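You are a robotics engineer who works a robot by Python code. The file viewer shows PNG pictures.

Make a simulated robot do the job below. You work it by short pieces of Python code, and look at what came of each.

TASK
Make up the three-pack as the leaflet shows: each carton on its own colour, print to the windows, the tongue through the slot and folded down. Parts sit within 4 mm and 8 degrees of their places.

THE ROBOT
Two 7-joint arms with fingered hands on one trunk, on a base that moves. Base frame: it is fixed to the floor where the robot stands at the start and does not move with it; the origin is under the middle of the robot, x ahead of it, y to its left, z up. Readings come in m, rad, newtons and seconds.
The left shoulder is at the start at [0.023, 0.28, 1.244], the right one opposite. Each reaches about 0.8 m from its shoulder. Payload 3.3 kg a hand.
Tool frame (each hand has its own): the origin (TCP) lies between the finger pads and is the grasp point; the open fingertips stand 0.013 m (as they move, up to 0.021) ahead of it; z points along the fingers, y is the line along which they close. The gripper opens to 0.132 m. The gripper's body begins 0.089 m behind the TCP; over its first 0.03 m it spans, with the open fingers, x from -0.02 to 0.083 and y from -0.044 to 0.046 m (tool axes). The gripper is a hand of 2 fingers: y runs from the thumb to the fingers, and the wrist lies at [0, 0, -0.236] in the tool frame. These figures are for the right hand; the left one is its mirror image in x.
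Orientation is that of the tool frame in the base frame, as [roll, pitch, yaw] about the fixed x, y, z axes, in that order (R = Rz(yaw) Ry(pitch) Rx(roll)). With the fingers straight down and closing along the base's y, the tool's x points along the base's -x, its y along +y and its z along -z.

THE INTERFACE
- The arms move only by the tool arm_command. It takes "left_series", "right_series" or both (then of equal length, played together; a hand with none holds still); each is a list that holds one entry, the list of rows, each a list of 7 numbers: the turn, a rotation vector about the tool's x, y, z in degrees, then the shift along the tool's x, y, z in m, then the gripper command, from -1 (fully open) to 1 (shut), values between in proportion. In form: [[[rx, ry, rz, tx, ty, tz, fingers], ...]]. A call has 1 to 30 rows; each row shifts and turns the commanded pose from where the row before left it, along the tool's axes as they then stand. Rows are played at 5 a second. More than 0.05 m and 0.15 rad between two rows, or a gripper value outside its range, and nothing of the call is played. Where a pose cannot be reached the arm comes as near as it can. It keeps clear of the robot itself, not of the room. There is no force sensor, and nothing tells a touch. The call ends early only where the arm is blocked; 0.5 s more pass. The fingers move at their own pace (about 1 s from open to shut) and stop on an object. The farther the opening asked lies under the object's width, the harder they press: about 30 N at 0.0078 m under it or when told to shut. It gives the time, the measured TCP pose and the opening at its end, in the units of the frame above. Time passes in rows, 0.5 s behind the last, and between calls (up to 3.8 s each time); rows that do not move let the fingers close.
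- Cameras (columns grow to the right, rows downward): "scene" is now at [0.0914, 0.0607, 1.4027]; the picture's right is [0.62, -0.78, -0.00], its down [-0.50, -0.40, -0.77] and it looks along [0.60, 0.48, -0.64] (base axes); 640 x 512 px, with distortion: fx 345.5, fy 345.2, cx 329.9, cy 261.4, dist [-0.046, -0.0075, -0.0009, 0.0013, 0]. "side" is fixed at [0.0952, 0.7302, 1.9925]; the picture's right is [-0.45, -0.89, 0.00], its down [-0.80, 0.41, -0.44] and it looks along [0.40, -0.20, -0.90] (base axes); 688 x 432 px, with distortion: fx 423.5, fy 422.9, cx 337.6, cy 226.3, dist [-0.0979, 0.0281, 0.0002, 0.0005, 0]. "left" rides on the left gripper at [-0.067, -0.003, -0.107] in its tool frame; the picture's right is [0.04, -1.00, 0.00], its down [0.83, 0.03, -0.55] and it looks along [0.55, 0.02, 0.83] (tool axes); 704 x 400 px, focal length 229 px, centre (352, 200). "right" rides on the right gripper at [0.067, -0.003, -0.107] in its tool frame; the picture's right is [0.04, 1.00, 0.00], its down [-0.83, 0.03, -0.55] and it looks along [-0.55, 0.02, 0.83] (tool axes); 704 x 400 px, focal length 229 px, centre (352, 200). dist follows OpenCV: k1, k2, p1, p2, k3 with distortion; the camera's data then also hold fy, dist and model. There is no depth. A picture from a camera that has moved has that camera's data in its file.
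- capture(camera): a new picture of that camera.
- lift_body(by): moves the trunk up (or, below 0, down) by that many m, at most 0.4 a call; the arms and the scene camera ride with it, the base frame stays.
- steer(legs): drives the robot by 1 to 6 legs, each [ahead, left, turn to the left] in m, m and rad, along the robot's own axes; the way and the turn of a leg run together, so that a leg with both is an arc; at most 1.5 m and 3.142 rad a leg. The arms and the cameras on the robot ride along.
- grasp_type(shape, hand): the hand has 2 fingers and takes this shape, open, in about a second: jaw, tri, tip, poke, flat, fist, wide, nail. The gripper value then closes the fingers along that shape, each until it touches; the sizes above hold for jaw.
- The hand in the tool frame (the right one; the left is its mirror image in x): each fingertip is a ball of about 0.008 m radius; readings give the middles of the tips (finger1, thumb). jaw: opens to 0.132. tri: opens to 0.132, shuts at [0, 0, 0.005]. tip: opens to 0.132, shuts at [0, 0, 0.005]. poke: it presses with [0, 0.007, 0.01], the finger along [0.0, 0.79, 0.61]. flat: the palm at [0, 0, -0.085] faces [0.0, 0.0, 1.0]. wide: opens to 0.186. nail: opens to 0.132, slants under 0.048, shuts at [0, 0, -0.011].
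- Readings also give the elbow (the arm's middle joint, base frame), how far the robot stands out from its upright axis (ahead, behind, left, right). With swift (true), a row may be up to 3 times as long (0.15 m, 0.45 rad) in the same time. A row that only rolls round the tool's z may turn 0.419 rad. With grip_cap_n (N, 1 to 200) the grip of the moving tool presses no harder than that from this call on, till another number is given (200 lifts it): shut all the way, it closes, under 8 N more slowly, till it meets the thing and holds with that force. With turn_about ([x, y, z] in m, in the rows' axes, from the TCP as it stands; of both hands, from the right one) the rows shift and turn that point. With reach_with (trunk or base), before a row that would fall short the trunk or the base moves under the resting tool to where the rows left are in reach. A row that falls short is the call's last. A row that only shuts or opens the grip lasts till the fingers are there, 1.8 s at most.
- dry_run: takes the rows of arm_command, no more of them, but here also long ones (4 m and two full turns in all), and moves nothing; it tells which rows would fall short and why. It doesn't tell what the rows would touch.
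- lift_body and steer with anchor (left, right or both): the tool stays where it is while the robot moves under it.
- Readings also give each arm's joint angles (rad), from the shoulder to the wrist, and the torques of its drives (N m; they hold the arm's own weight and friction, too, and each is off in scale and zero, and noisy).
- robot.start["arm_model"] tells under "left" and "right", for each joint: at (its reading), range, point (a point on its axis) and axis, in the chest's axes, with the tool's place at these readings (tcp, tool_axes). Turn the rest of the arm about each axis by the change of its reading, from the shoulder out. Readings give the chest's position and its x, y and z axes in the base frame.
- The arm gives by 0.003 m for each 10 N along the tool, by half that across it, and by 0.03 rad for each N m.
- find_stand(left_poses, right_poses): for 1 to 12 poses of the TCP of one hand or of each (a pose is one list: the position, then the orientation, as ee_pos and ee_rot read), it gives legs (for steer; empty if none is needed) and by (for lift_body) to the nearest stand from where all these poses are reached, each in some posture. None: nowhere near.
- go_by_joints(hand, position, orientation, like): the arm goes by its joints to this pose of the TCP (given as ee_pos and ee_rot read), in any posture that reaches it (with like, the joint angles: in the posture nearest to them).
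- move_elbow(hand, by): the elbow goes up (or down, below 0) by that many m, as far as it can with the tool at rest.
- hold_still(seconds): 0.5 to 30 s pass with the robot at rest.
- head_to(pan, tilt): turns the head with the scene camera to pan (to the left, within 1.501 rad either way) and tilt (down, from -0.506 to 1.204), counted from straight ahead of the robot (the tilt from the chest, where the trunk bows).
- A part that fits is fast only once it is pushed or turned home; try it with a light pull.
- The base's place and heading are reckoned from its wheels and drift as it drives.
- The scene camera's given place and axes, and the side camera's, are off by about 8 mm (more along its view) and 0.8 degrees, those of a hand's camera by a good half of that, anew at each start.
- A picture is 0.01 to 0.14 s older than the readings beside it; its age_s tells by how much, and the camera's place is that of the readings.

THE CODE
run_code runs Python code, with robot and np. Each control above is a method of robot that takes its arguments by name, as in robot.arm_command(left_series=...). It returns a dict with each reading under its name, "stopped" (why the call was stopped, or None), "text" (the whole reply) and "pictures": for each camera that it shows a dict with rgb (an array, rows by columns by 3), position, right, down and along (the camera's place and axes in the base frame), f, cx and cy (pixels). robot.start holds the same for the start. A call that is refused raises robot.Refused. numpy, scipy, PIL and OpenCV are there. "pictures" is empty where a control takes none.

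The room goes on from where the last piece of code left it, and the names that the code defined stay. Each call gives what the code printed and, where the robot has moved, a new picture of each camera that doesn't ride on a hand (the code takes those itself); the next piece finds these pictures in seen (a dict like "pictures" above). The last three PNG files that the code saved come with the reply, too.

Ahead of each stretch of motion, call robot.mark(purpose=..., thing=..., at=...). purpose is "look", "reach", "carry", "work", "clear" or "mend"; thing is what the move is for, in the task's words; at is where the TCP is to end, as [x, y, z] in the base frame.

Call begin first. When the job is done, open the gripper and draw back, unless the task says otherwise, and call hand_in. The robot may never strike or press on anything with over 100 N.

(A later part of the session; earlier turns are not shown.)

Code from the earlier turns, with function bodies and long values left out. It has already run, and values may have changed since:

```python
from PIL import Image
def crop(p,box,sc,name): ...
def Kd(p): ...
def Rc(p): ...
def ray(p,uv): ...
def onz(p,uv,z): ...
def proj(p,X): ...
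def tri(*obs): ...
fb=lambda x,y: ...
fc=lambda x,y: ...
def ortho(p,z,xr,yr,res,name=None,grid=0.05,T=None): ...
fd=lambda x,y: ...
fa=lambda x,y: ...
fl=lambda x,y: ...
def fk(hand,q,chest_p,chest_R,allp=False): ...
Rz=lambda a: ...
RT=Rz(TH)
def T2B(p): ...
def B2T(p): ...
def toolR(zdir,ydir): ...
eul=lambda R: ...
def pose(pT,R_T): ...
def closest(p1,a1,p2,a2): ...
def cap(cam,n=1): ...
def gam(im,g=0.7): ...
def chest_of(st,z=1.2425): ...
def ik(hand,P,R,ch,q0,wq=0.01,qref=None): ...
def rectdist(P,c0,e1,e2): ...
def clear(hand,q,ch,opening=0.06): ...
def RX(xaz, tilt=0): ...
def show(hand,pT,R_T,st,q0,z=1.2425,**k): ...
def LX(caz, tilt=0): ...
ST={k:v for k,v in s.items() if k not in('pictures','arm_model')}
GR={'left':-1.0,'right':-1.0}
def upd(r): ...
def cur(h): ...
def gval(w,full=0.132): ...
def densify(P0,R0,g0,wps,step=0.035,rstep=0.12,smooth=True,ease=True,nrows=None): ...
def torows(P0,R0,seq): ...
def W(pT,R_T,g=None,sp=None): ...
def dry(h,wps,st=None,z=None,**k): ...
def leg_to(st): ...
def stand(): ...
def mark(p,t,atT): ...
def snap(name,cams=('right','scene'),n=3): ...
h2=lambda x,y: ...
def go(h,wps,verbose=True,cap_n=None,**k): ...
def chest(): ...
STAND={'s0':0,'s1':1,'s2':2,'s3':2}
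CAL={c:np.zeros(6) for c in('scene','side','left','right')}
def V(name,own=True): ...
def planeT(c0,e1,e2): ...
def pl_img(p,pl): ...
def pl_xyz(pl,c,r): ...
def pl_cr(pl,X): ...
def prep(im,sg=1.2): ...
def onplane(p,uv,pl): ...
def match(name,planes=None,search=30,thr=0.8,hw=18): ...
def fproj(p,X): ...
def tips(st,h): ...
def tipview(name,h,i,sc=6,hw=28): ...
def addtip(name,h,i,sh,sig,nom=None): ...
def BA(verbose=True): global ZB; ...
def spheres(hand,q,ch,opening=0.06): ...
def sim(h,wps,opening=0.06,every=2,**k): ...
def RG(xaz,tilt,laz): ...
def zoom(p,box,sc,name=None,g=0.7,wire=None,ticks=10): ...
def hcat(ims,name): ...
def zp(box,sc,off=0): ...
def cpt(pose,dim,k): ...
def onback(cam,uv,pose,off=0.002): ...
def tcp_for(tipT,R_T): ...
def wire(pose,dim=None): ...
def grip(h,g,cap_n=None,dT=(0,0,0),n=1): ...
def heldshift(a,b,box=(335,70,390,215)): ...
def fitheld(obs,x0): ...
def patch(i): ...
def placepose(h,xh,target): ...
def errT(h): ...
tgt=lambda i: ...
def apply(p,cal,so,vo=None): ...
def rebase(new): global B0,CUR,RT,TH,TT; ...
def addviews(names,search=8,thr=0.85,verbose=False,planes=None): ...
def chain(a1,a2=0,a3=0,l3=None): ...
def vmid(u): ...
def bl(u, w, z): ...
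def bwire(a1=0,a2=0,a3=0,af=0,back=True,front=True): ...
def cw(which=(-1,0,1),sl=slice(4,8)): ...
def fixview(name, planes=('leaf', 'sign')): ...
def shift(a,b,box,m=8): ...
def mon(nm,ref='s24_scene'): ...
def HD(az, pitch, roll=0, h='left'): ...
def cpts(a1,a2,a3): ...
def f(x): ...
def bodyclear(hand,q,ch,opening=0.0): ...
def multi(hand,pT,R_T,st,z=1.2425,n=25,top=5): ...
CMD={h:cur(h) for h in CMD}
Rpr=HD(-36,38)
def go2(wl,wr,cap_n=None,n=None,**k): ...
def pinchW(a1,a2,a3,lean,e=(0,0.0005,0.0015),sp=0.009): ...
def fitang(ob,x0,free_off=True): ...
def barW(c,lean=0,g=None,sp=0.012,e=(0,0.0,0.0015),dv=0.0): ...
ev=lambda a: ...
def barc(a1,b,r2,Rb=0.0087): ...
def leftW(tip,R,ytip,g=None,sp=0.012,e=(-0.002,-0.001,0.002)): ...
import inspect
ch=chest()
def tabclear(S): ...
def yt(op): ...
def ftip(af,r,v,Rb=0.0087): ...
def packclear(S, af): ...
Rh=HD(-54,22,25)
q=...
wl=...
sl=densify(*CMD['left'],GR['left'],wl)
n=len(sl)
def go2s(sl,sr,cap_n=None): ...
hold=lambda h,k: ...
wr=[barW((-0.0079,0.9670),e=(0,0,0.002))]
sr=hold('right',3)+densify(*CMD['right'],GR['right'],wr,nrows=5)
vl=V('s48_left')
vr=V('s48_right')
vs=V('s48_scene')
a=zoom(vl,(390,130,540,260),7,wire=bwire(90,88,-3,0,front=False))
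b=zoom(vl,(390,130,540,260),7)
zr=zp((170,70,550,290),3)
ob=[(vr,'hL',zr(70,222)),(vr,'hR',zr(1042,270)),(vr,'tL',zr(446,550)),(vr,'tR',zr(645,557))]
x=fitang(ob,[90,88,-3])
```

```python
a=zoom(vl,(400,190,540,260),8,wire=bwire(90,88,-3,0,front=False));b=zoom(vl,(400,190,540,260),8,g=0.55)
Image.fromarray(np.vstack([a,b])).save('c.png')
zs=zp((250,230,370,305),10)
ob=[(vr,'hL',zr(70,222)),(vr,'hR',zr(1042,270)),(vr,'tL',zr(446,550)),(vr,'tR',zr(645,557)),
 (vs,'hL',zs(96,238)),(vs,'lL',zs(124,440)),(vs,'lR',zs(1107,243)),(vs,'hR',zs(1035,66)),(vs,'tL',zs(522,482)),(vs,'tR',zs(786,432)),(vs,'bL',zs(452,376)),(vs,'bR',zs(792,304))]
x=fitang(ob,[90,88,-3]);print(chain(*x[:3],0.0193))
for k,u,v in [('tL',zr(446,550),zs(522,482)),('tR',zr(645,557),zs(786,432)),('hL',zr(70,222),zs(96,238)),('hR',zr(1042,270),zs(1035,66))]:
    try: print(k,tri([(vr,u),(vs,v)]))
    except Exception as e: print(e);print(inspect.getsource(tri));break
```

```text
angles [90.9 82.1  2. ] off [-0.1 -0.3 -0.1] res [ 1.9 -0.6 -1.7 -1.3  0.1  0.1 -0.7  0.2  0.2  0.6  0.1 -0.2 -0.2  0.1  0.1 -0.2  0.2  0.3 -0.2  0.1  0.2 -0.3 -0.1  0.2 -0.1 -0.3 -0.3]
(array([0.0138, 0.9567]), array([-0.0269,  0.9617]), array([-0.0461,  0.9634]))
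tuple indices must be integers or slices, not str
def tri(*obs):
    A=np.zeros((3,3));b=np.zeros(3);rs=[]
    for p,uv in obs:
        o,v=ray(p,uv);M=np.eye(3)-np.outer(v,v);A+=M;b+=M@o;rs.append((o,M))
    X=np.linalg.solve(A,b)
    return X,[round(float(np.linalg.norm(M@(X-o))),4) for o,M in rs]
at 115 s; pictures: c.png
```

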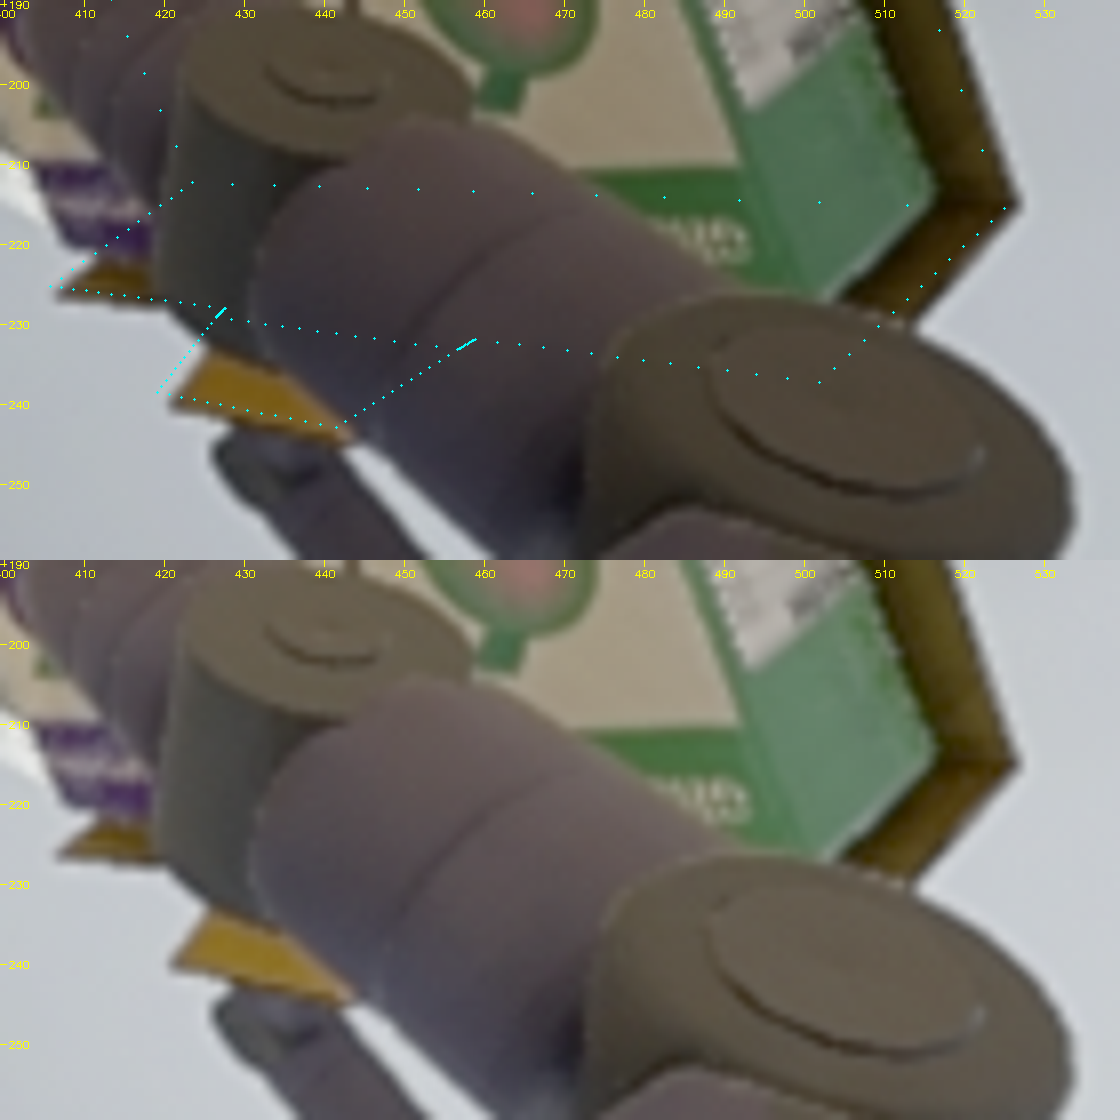

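```python
def fW(af,r,v,az,pit,ro,op,sp=0.016,e=(0,0,0)): return leftW(ftip(af,r,v),HD(az,pit,ro),yt(op),g=gval(op),sp=sp,e=e)
print(gval(0.06),GR['left'])
wl=[leftW((-0.167,0.048,0.8402),Rh,0.038,sp=0.014,e=(0,0,0)),
    leftW((-0.1595,0.039,0.8435),Rh,0.038,sp=0.012,e=(0,0,0)),
    fW(6,0.1305,0.038,-54,22,25,0.06,sp=0.012),fW(16,0.129,0.039,-55,22,24,0.06),fW(28,0.126,0.040,-56,23,20,0.065),fW(40,0.121,0.0405,-58,25,14,0.071)]
sl=densify(*CMD['left'],GR['left'],wl)
P,R=CMD['right'];sr=densify(P,R,GR['right'],[(P+RT@np.array([0.0010,0.0005,-0.0026]),R,None)],nrows=3)
print(len(sl));mark('work','window panel',B2T(wl[-1][0]))
go2s(sl,sr)
o=snap('s49',('right','left','scene'));STAND['s49']=4
vl=V('s49_left');vr=V('s49_right');vs=V('s49_scene')
a=zoom(vl,(0,0,704,400),2,'a.png',wire=bwire(90,91,0,40)+cw(),ticks=50)
b=zoom(vr,(170,70,550,290),3,'b.png',wire=bwire(90,91,0,40))
c=zoom(vs,(220,220,400,420),5,'c.png',wire=bwire(90,91,0,40))
```

```text
0.09090909090909094 0.09090909090909094
10
left n=10 t=117.3 [-0.0909  0.0633  0.9356] err [-0.9  0.4 -0.4] w 0.0726 tips [[-0.1283, 0.04, 0.9235], [-0.0499, 0.0779, 0.9425]] q [0.801, 0.463, -1.438, 2.021, -0.358, -0.386, -0.895] tq [9.08, -0.81, 4.71, 2.46, 1.35, 0.26, -0.03]
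right n=10 t=117.3 [-0.0065 -0.0109  0.9511] err [ 0.4 -0.8  0.2] w 0.0154 tips [[-0.0066, -0.0271, 0.9616], [-0.0069, 0.0045, 0.9625]] q [1.937, 0.428, -1.981, 2.072, -1.19, 0.154, -1.148] tq [10.8, 0.04, 3.94, -0.47, 0.09, 0.04, -0.08]
at 117 s; pictures: scene, side, a.png, b.png, c.png
```

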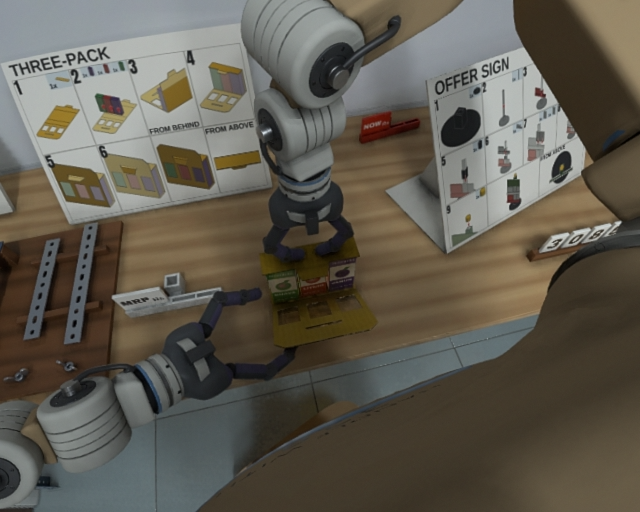

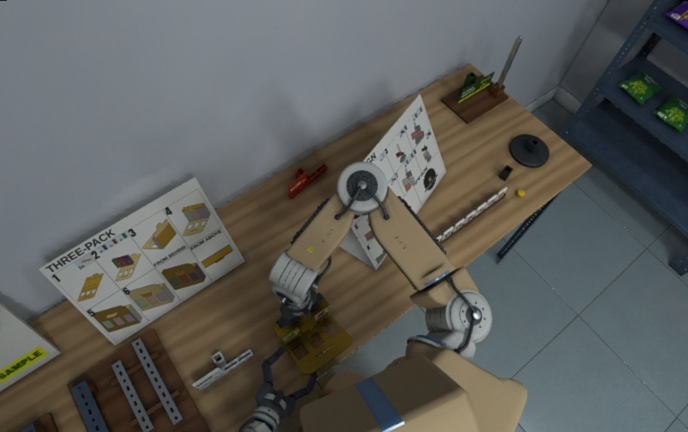

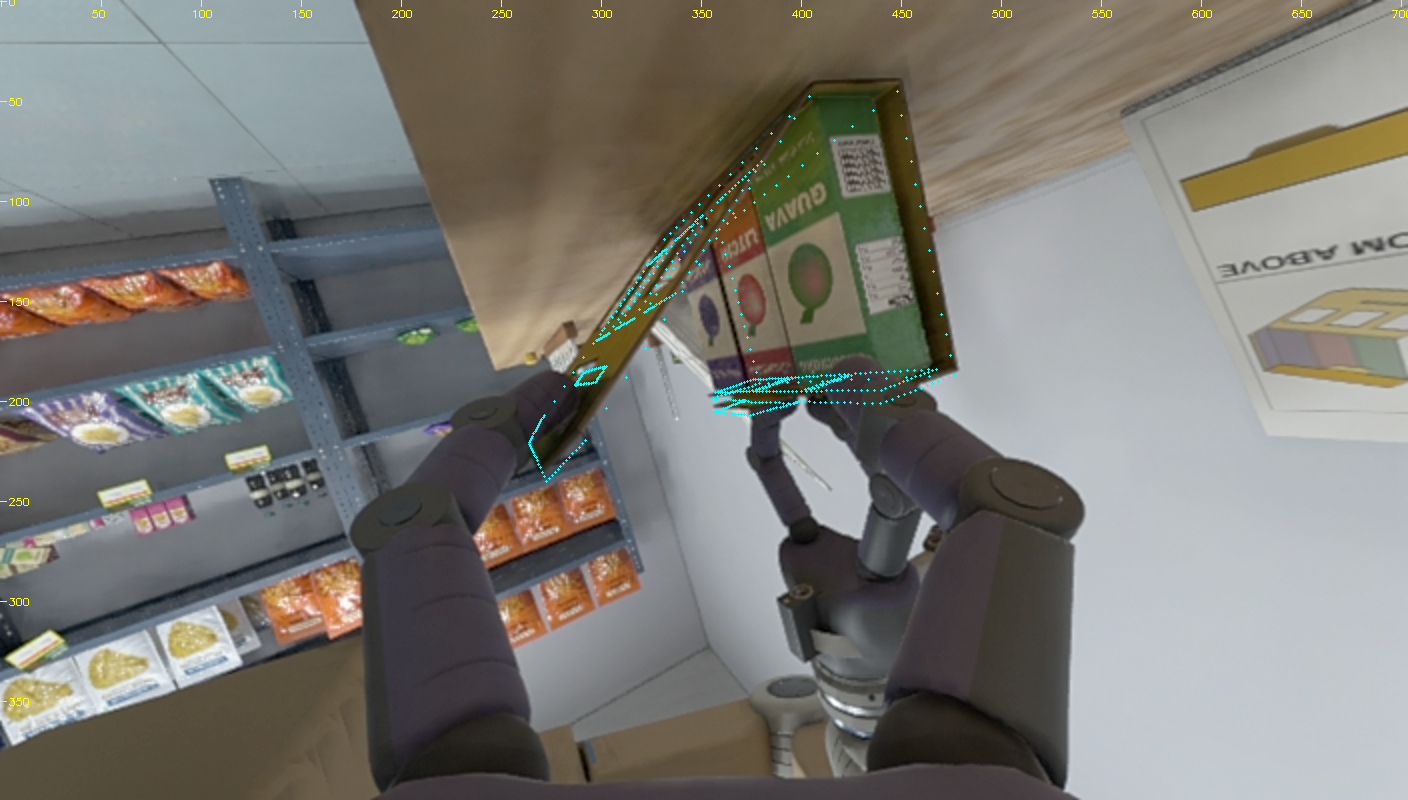

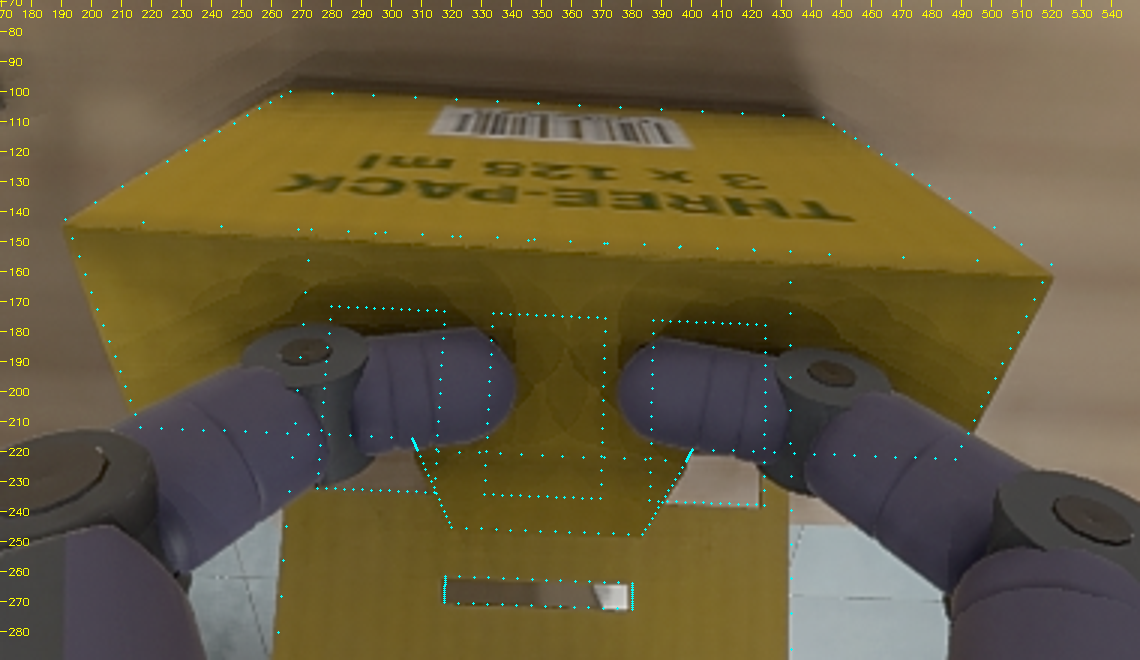

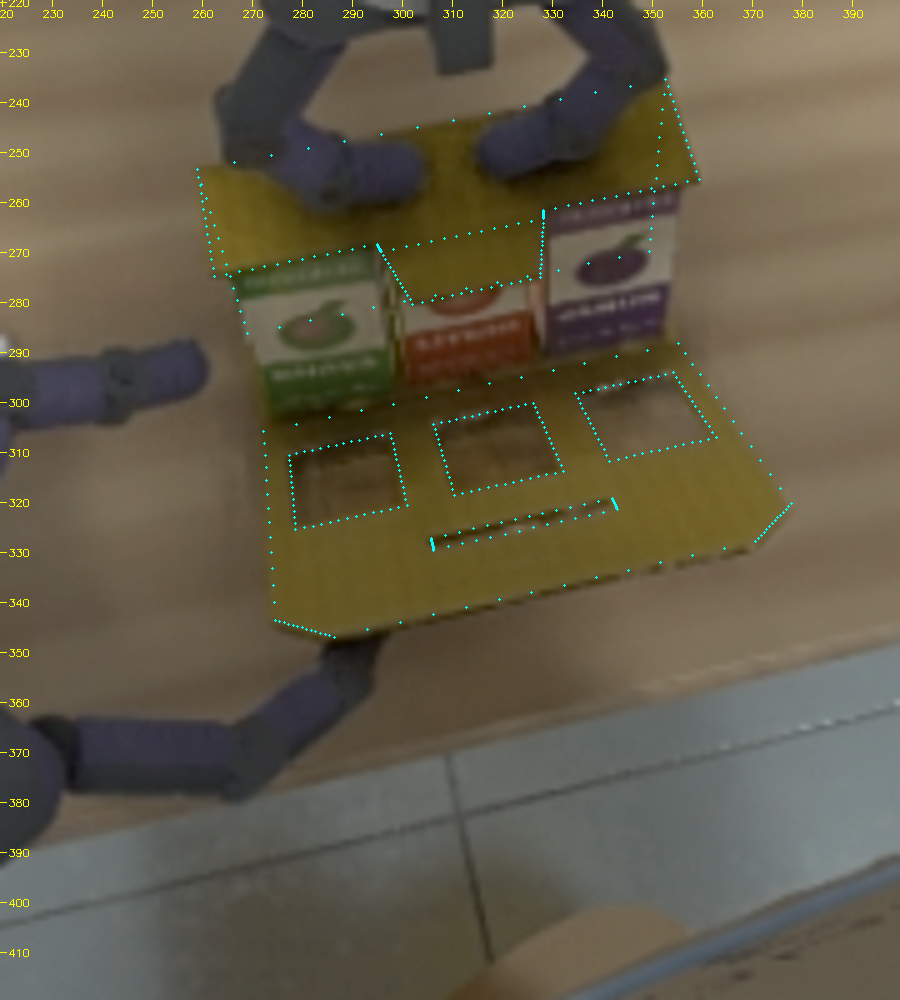

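```python
print(CAL['left'])
a=zoom(vl,(345,160,495,225),9,g=0.5);b=zoom(vl,(345,160,495,225),9,wire=bwire(90,91,0,front=False)+cw())
Image.fromarray(np.vstack([a,b])).save('a.png')
zoom(vs,(250,230,370,305),10,'b.png')
zoom(vr,(290,205,420,285),9,'c.png',g=0.55)
```

```text
[ 0.0009 -0.0035 -0.0067 -0.001   0.0014  0.0078]
at 117 s; pictures: a.png, b.png, c.png
```

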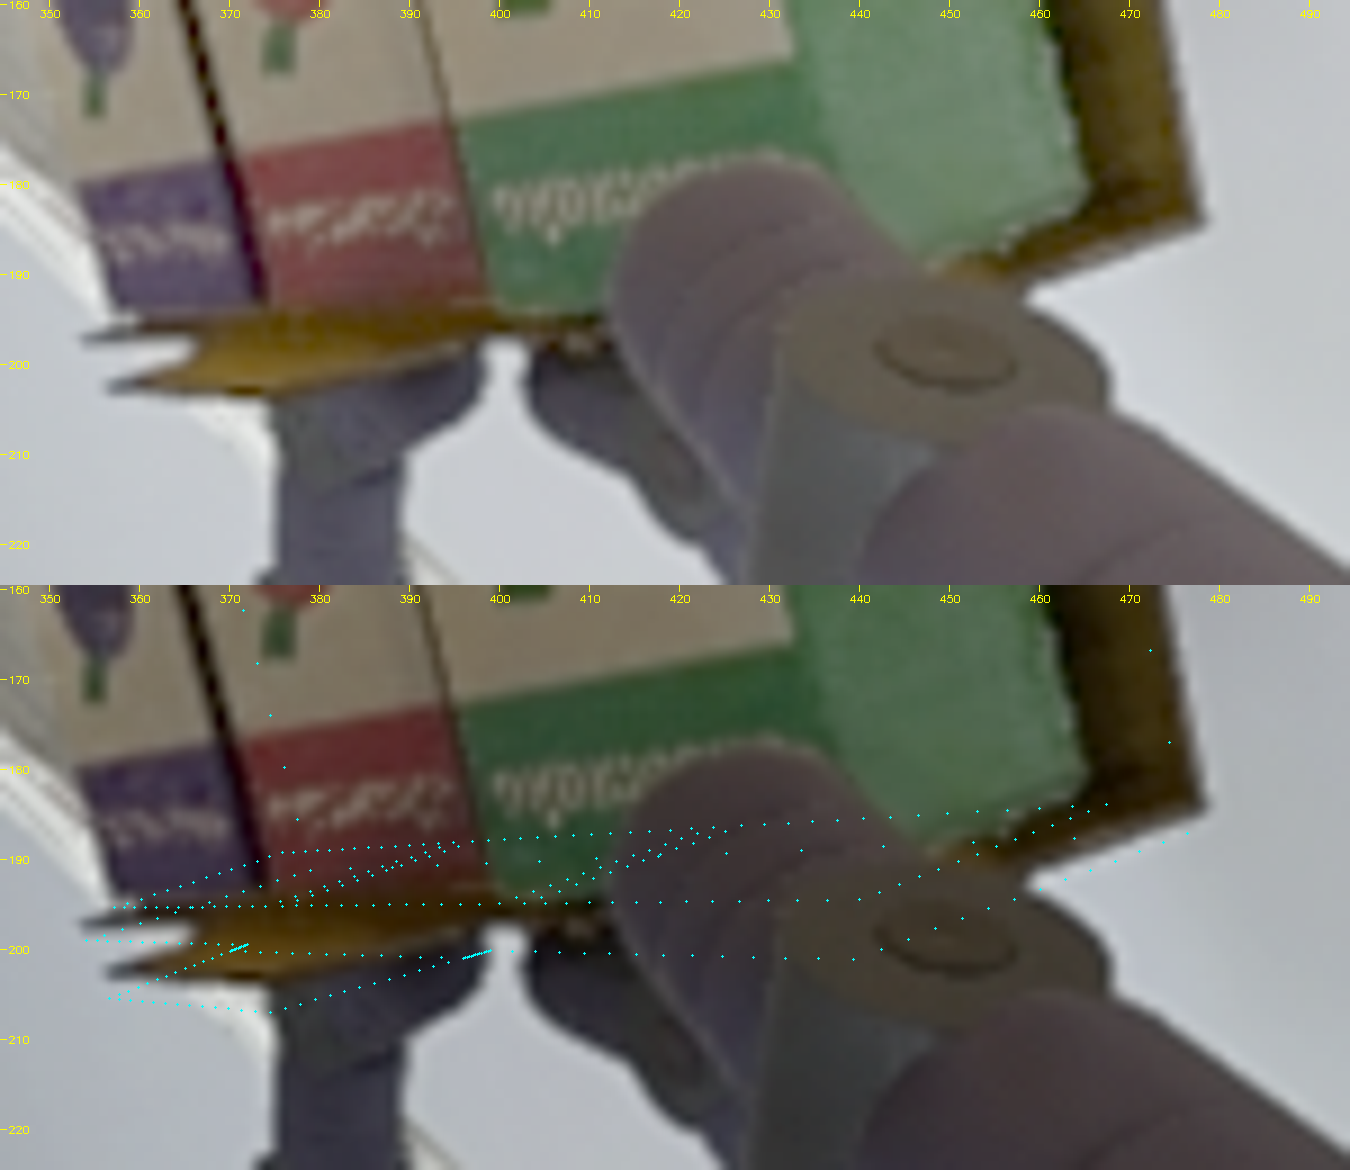

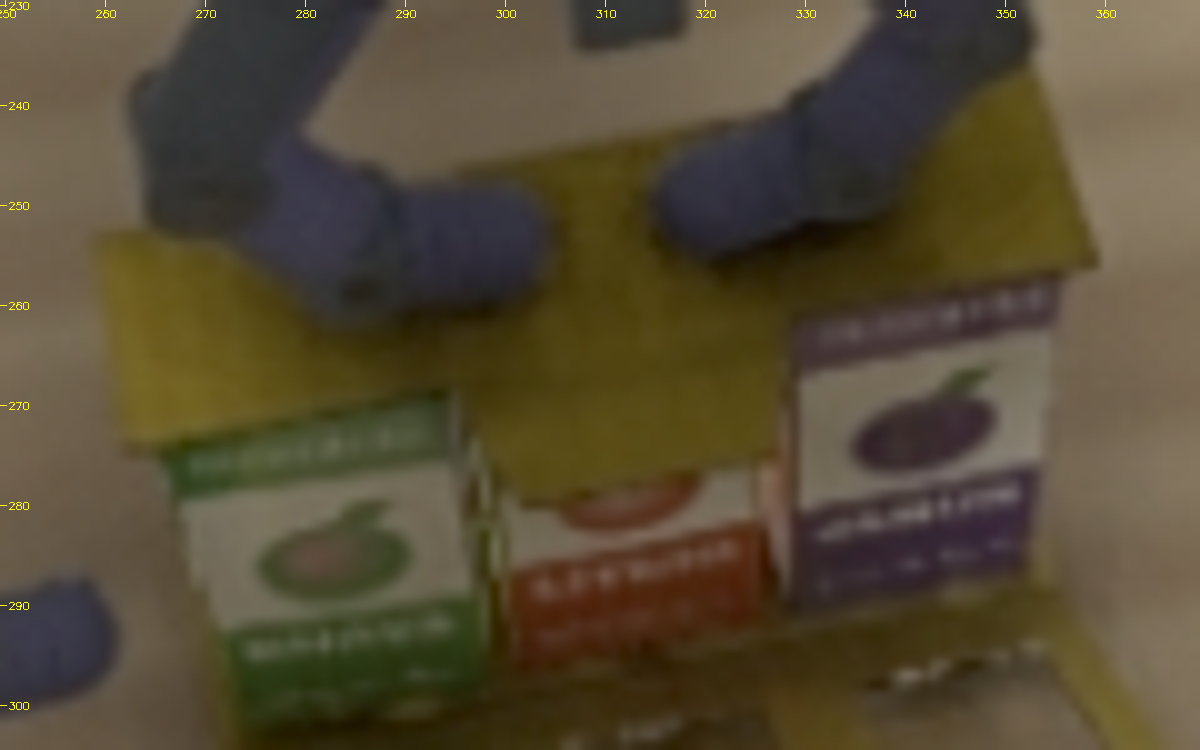

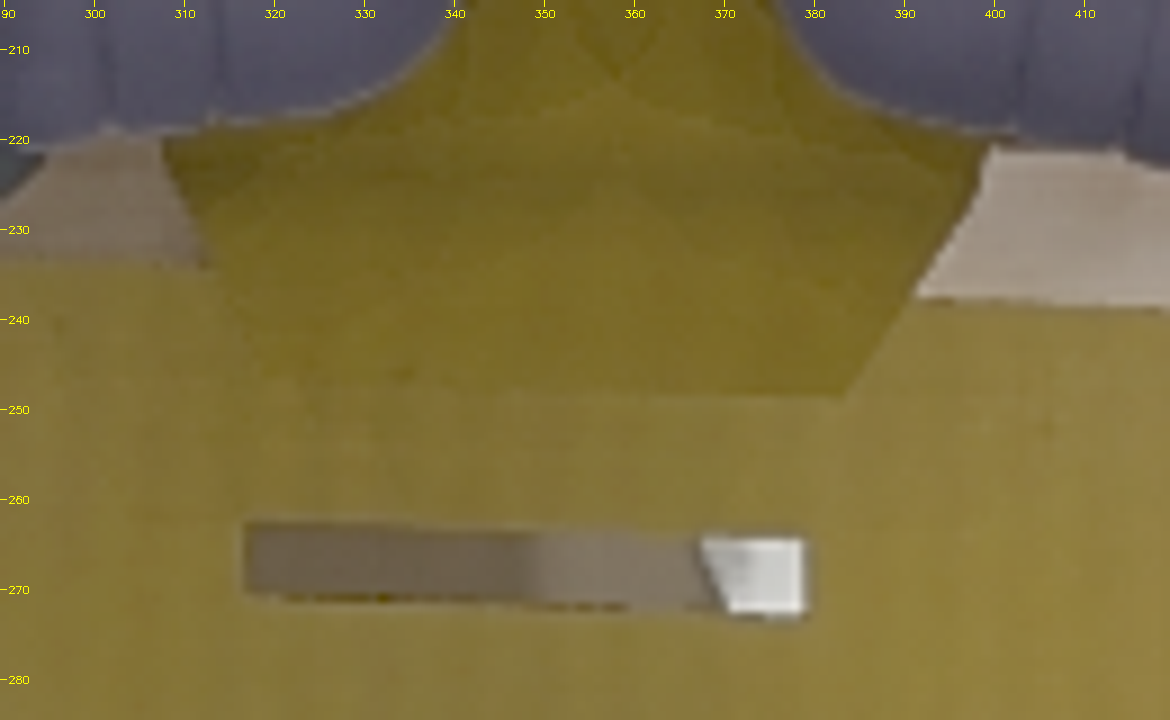

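```python
e=(-0.0008,0.0003,-0.0003)
wl=[fW(55,0.112,0.042,-61,28,5,0.08,e=e),fW(66,0.105,0.043,-68,32,0,0.09,e=e),fW(74.5,0.0995,0.044,-81,35,0,0.095,e=e)]
mark('work','window panel',B2T(wl[-1][0]))
go('left',wl,rstep=0.09)
print(B2T(tips(ST,'left')),B2T(tips(ST,'right')),errT('right'))
o=snap('s50',('right','left','scene'));STAND['s50']=4
vl=V('s50_left');vr=V('s50_right');vs=V('s50_scene')
a=zoom(vl,(230,0,500,280),4,'a.png',wire=bwire(90,92,0,74.5),ticks=20)
b=zoom(vr,(170,70,550,330),3,'b.png',wire=bwire(90,92,0,74.5))
a=zoom(vs,(245,230,375,320),7);b=zoom(vs,(245,230,375,320),7,wire=bwire(90,92,0,74.5));Image.fromarray(np.vstack([a,b])).save('c.png')
```

```text
left n=8 t=120.2 T [-0.0105  0.0559  0.9515] err [-3.  -0.5  1.6] rot [ 0.23  0.02 -0.  ] w 0.0945 q [1.23, 0.105, -1.426, 1.311, -0.831, 0.244, -0.684] elbow [-0.221  0.412  1.146] chest [0.0058, 0.6669, 1.2433]
[[-0.0638  0.043   0.9484]
 [ 0.0459  0.0606  0.9479]] [[-0.0064 -0.0274  0.9615]
 [-0.0071  0.0065  0.9622]] [ 0.0006 -0.0011  0.0001]
at 120 s; pictures: scene, side, a.png, b.png, c.png
```

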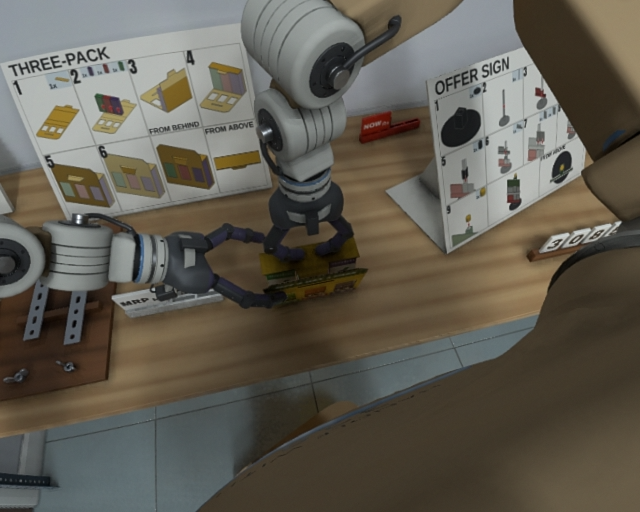

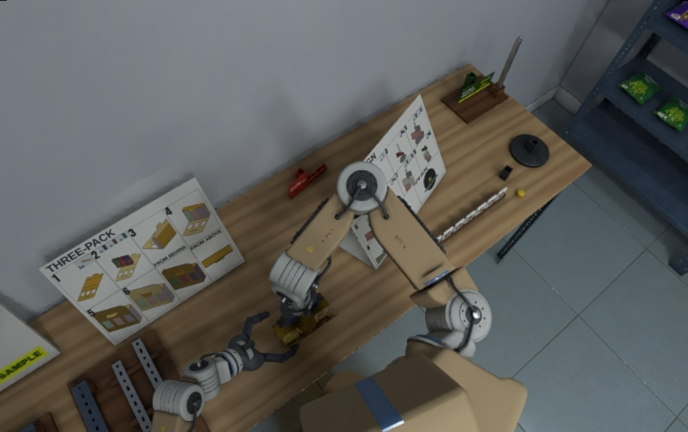

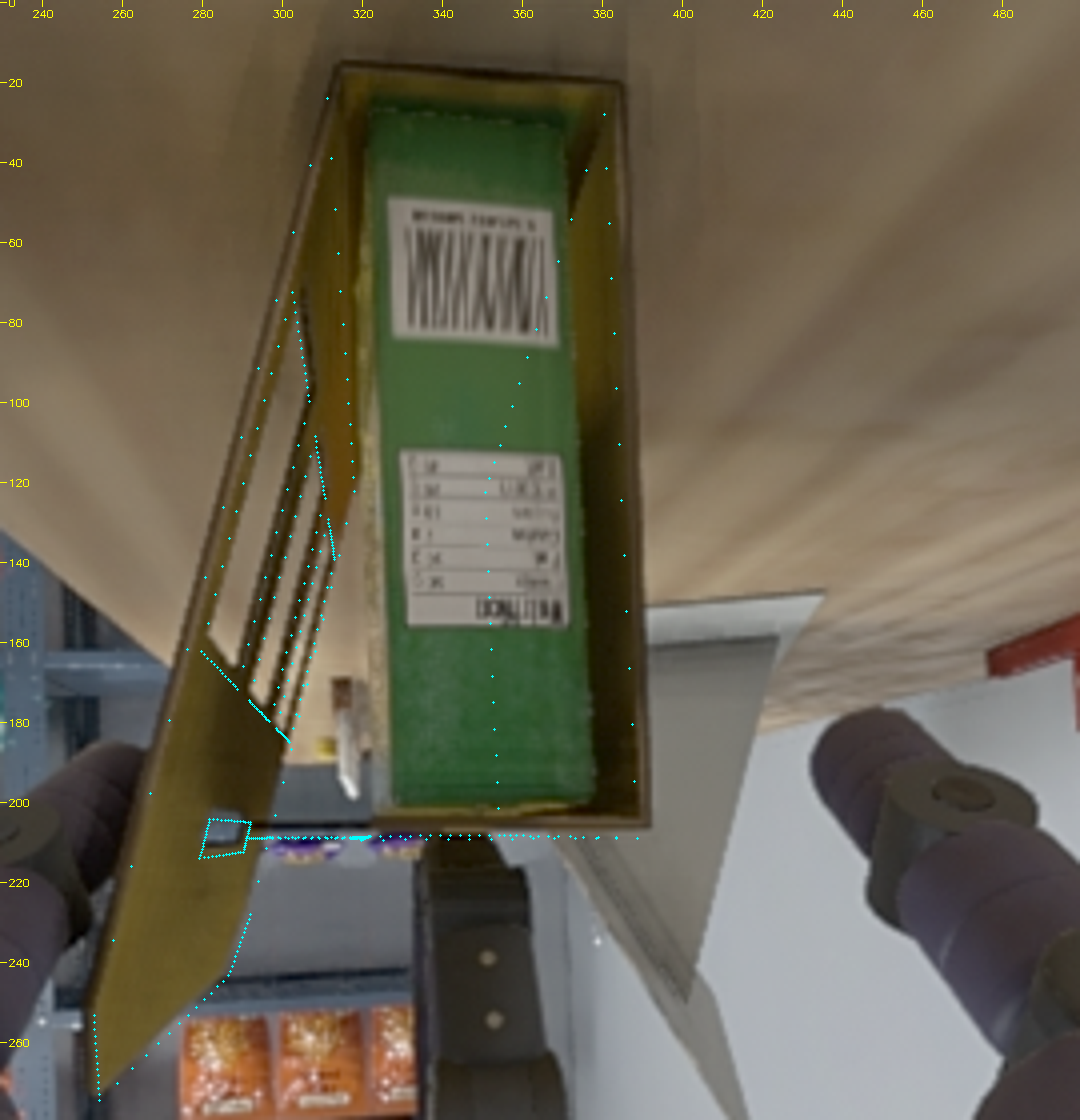

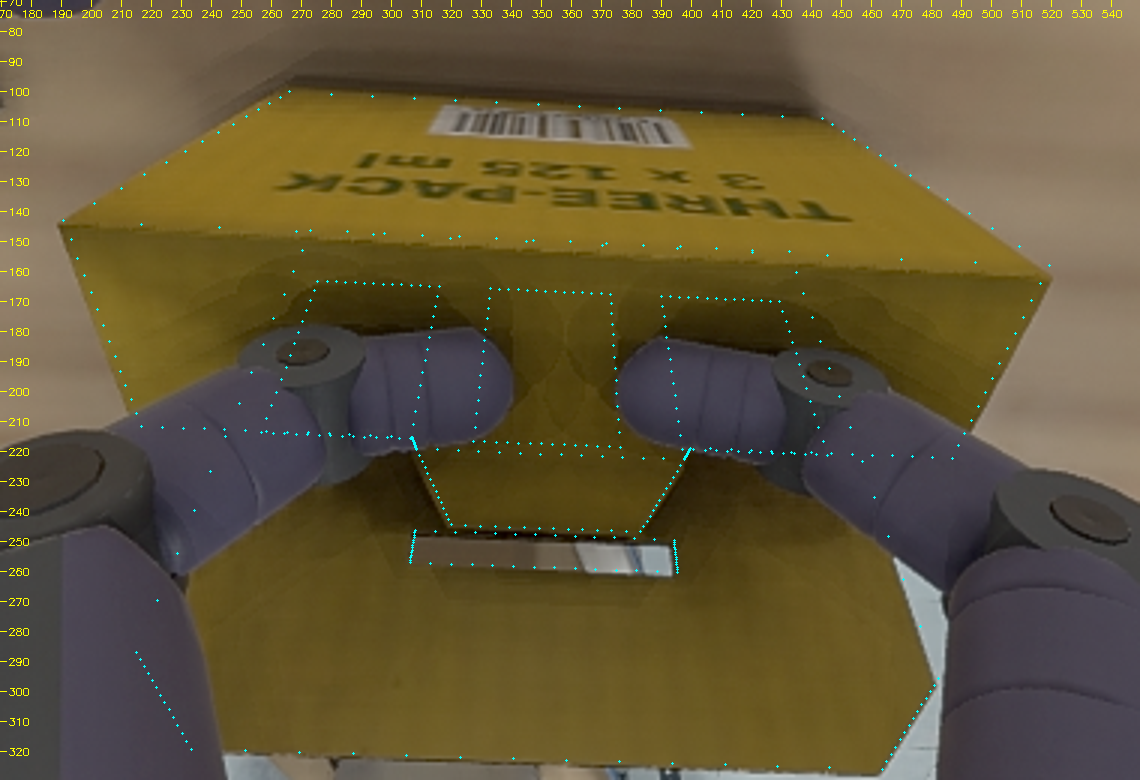

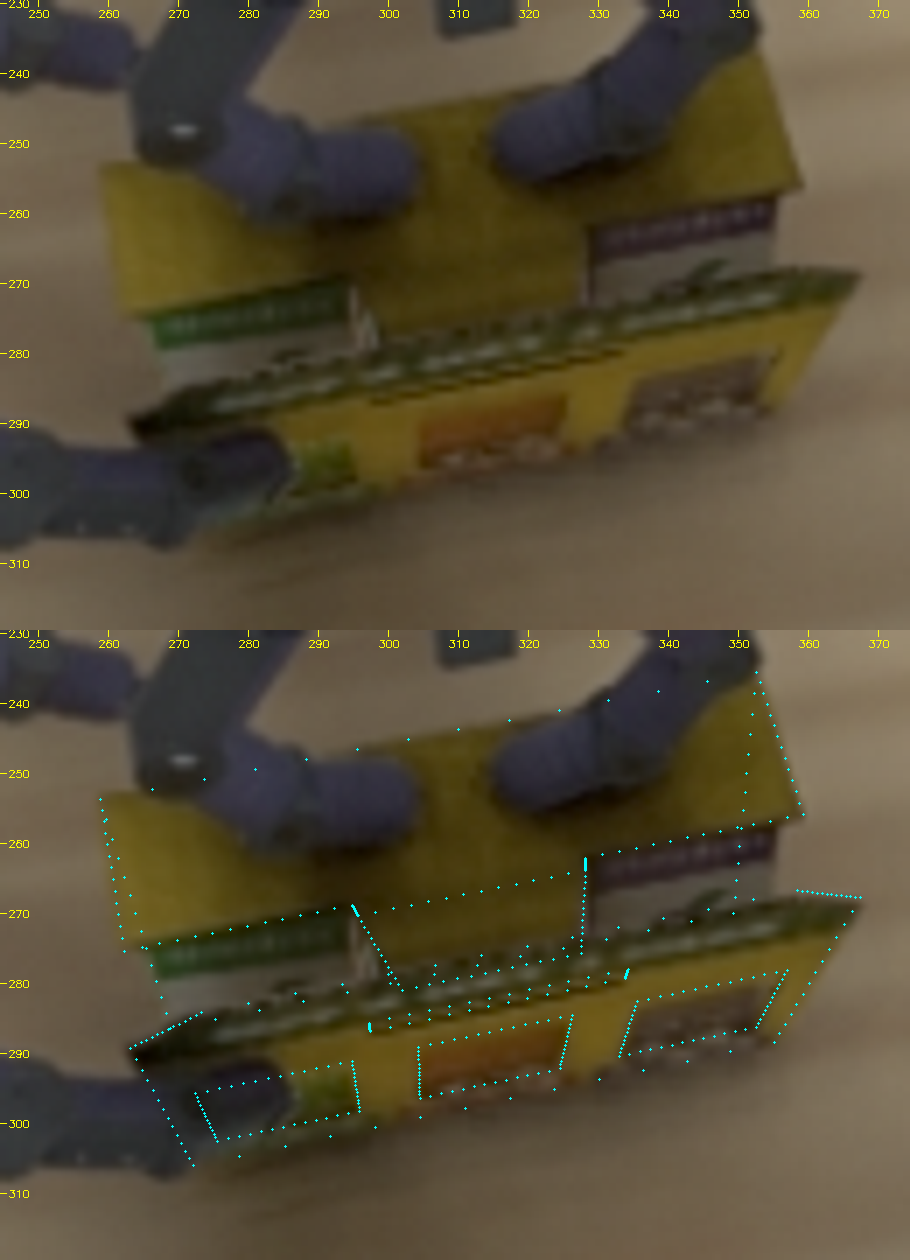

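```python
a=zoom(vl,(265,185,345,230),14,'a.png',g=0.5,ticks=5)
b=zoom(vr,(295,225,405,270),10,'b.png',g=0.5,ticks=5)
print(B2T(vl['position']))
im=vl['rgb'].astype(float).mean(2)
for x in(284,286,288,290,294,298,304,310,316): print(x,im[199:216,x].round(0))
```

```text
[-0.0268  0.1882  0.9545]
284 [20. 21. 24. 36. 49. 49. 54. 67. 68. 71. 80. 36. 19. 46. 45. 41. 43.]
286 [19. 19. 20. 29. 49. 50. 52. 59. 65. 68. 70. 32. 24. 43. 44. 42. 43.]
288 [16. 17. 17. 24. 45. 52. 55. 66. 67. 68. 59. 28. 28. 43. 43. 42. 43.]
290 [17. 17. 16. 16. 21. 28. 23. 24. 19. 20. 21. 26. 35. 41. 41. 40. 41.]
294 [20. 20. 22. 23. 24. 27. 11.  3. 19. 40. 40. 38. 40. 38. 44. 55. 62.]
298 [ 37.  40.  47.  49.  53.  53.  30.   5.  28.  72. 100.  80.  67.  93. 101. 104.  97.]
304 [54. 52. 51. 51. 54. 54. 30.  5. 31. 71. 59. 25. 42. 83. 84. 87. 98.]
310 [52. 51. 51. 52. 52. 53. 31.  6. 38. 80. 38. 35. 84. 93. 91. 94. 81.]
316 [ 53.  47.  51.  51.  53.  54.  27.  13.  44.  83. 108.  92.  93. 104. 107. 107. 103.]
at 120 s; pictures: a.png, b.png
```

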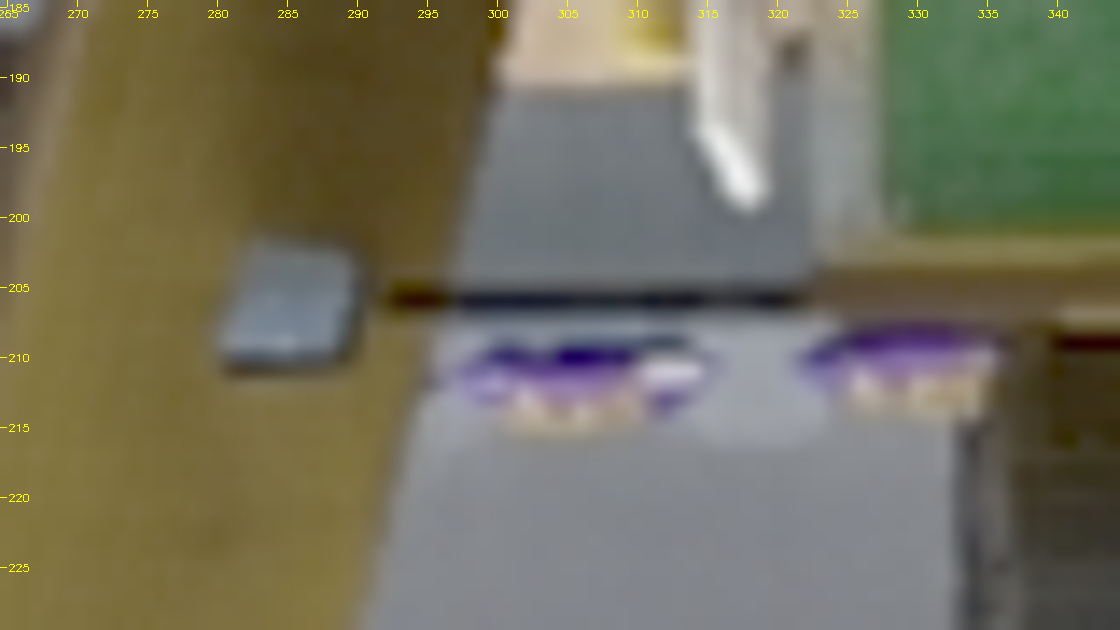

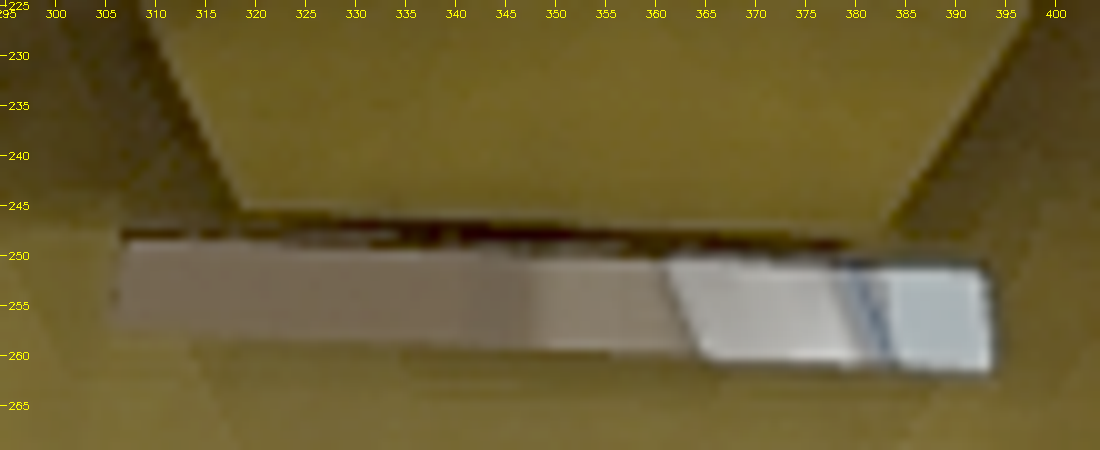

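```python
e=(-0.002,-0.0003,0.0015)
wl=[fW(79,0.0985,0.044,-86,35,0,0.083,e=e,sp=0.004),fW(84,0.0975,0.044,-89.3,35,0,0.063,e=e,sp=0.004)]
print([B2T(w[0]) for w in wl],B2T(CMD['left'][0]))
sl=densify(*CMD['left'],GR['left'],wl,nrows=6);sl+=[sl[-1]]
P,R=CMD['right'];sr=densify(P,R,GR['right'],[(P+RT@np.array([0,0,0.0008]),R,None)],nrows=3)
mark('work','window panel',B2T(wl[-1][0]))
go2s(sl,sr,cap_n=12)
o=snap('s51',('right','left','scene'));STAND['s51']=4
vl=V('s51_left');vr=V('s51_right');vs=V('s51_scene')
a=zoom(vl,(230,0,480,280),4,'a.png',ticks=20)
b=zoom(vr,(170,70,550,330),3,'b.png',wire=bwire(90,91,0,84))
a=zoom(vs,(245,230,375,320),8,'c.png')
```

```text
[array([-0.0037,  0.0518,  0.9496]), array([-0.0049,  0.0489,  0.9506])] [-0.0075  0.0564  0.9499]
left n=7 t=122.1 [-0.0061  0.0483  0.951 ] err [-1.2 -0.6  0.4] w 0.0594 tips [[-0.0444, 0.0435, 0.9476], [0.0322, 0.0447, 0.948]] q [1.316, -0.021, -1.517, 1.052, -0.874, 0.49, -0.829] tq [15.3, -1.7, 4.5, 0.21, 0.78, 0.37, -0.02]
right n=7 t=122.1 [-0.008  -0.0117  0.9526] err [-1.1 -1.6  0.9] w 0.0165 tips [[-0.0082, -0.0274, 0.9639], [-0.0079, 0.0043, 0.9627]] q [1.939, 0.431, -1.979, 2.077, -1.192, 0.155, -1.147] tq [11.32, 0.05, 4.02, -0.11, -0.05, 0.0, -0.04]
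at 122 s; pictures: scene, side, a.png, b.png, c.png
```

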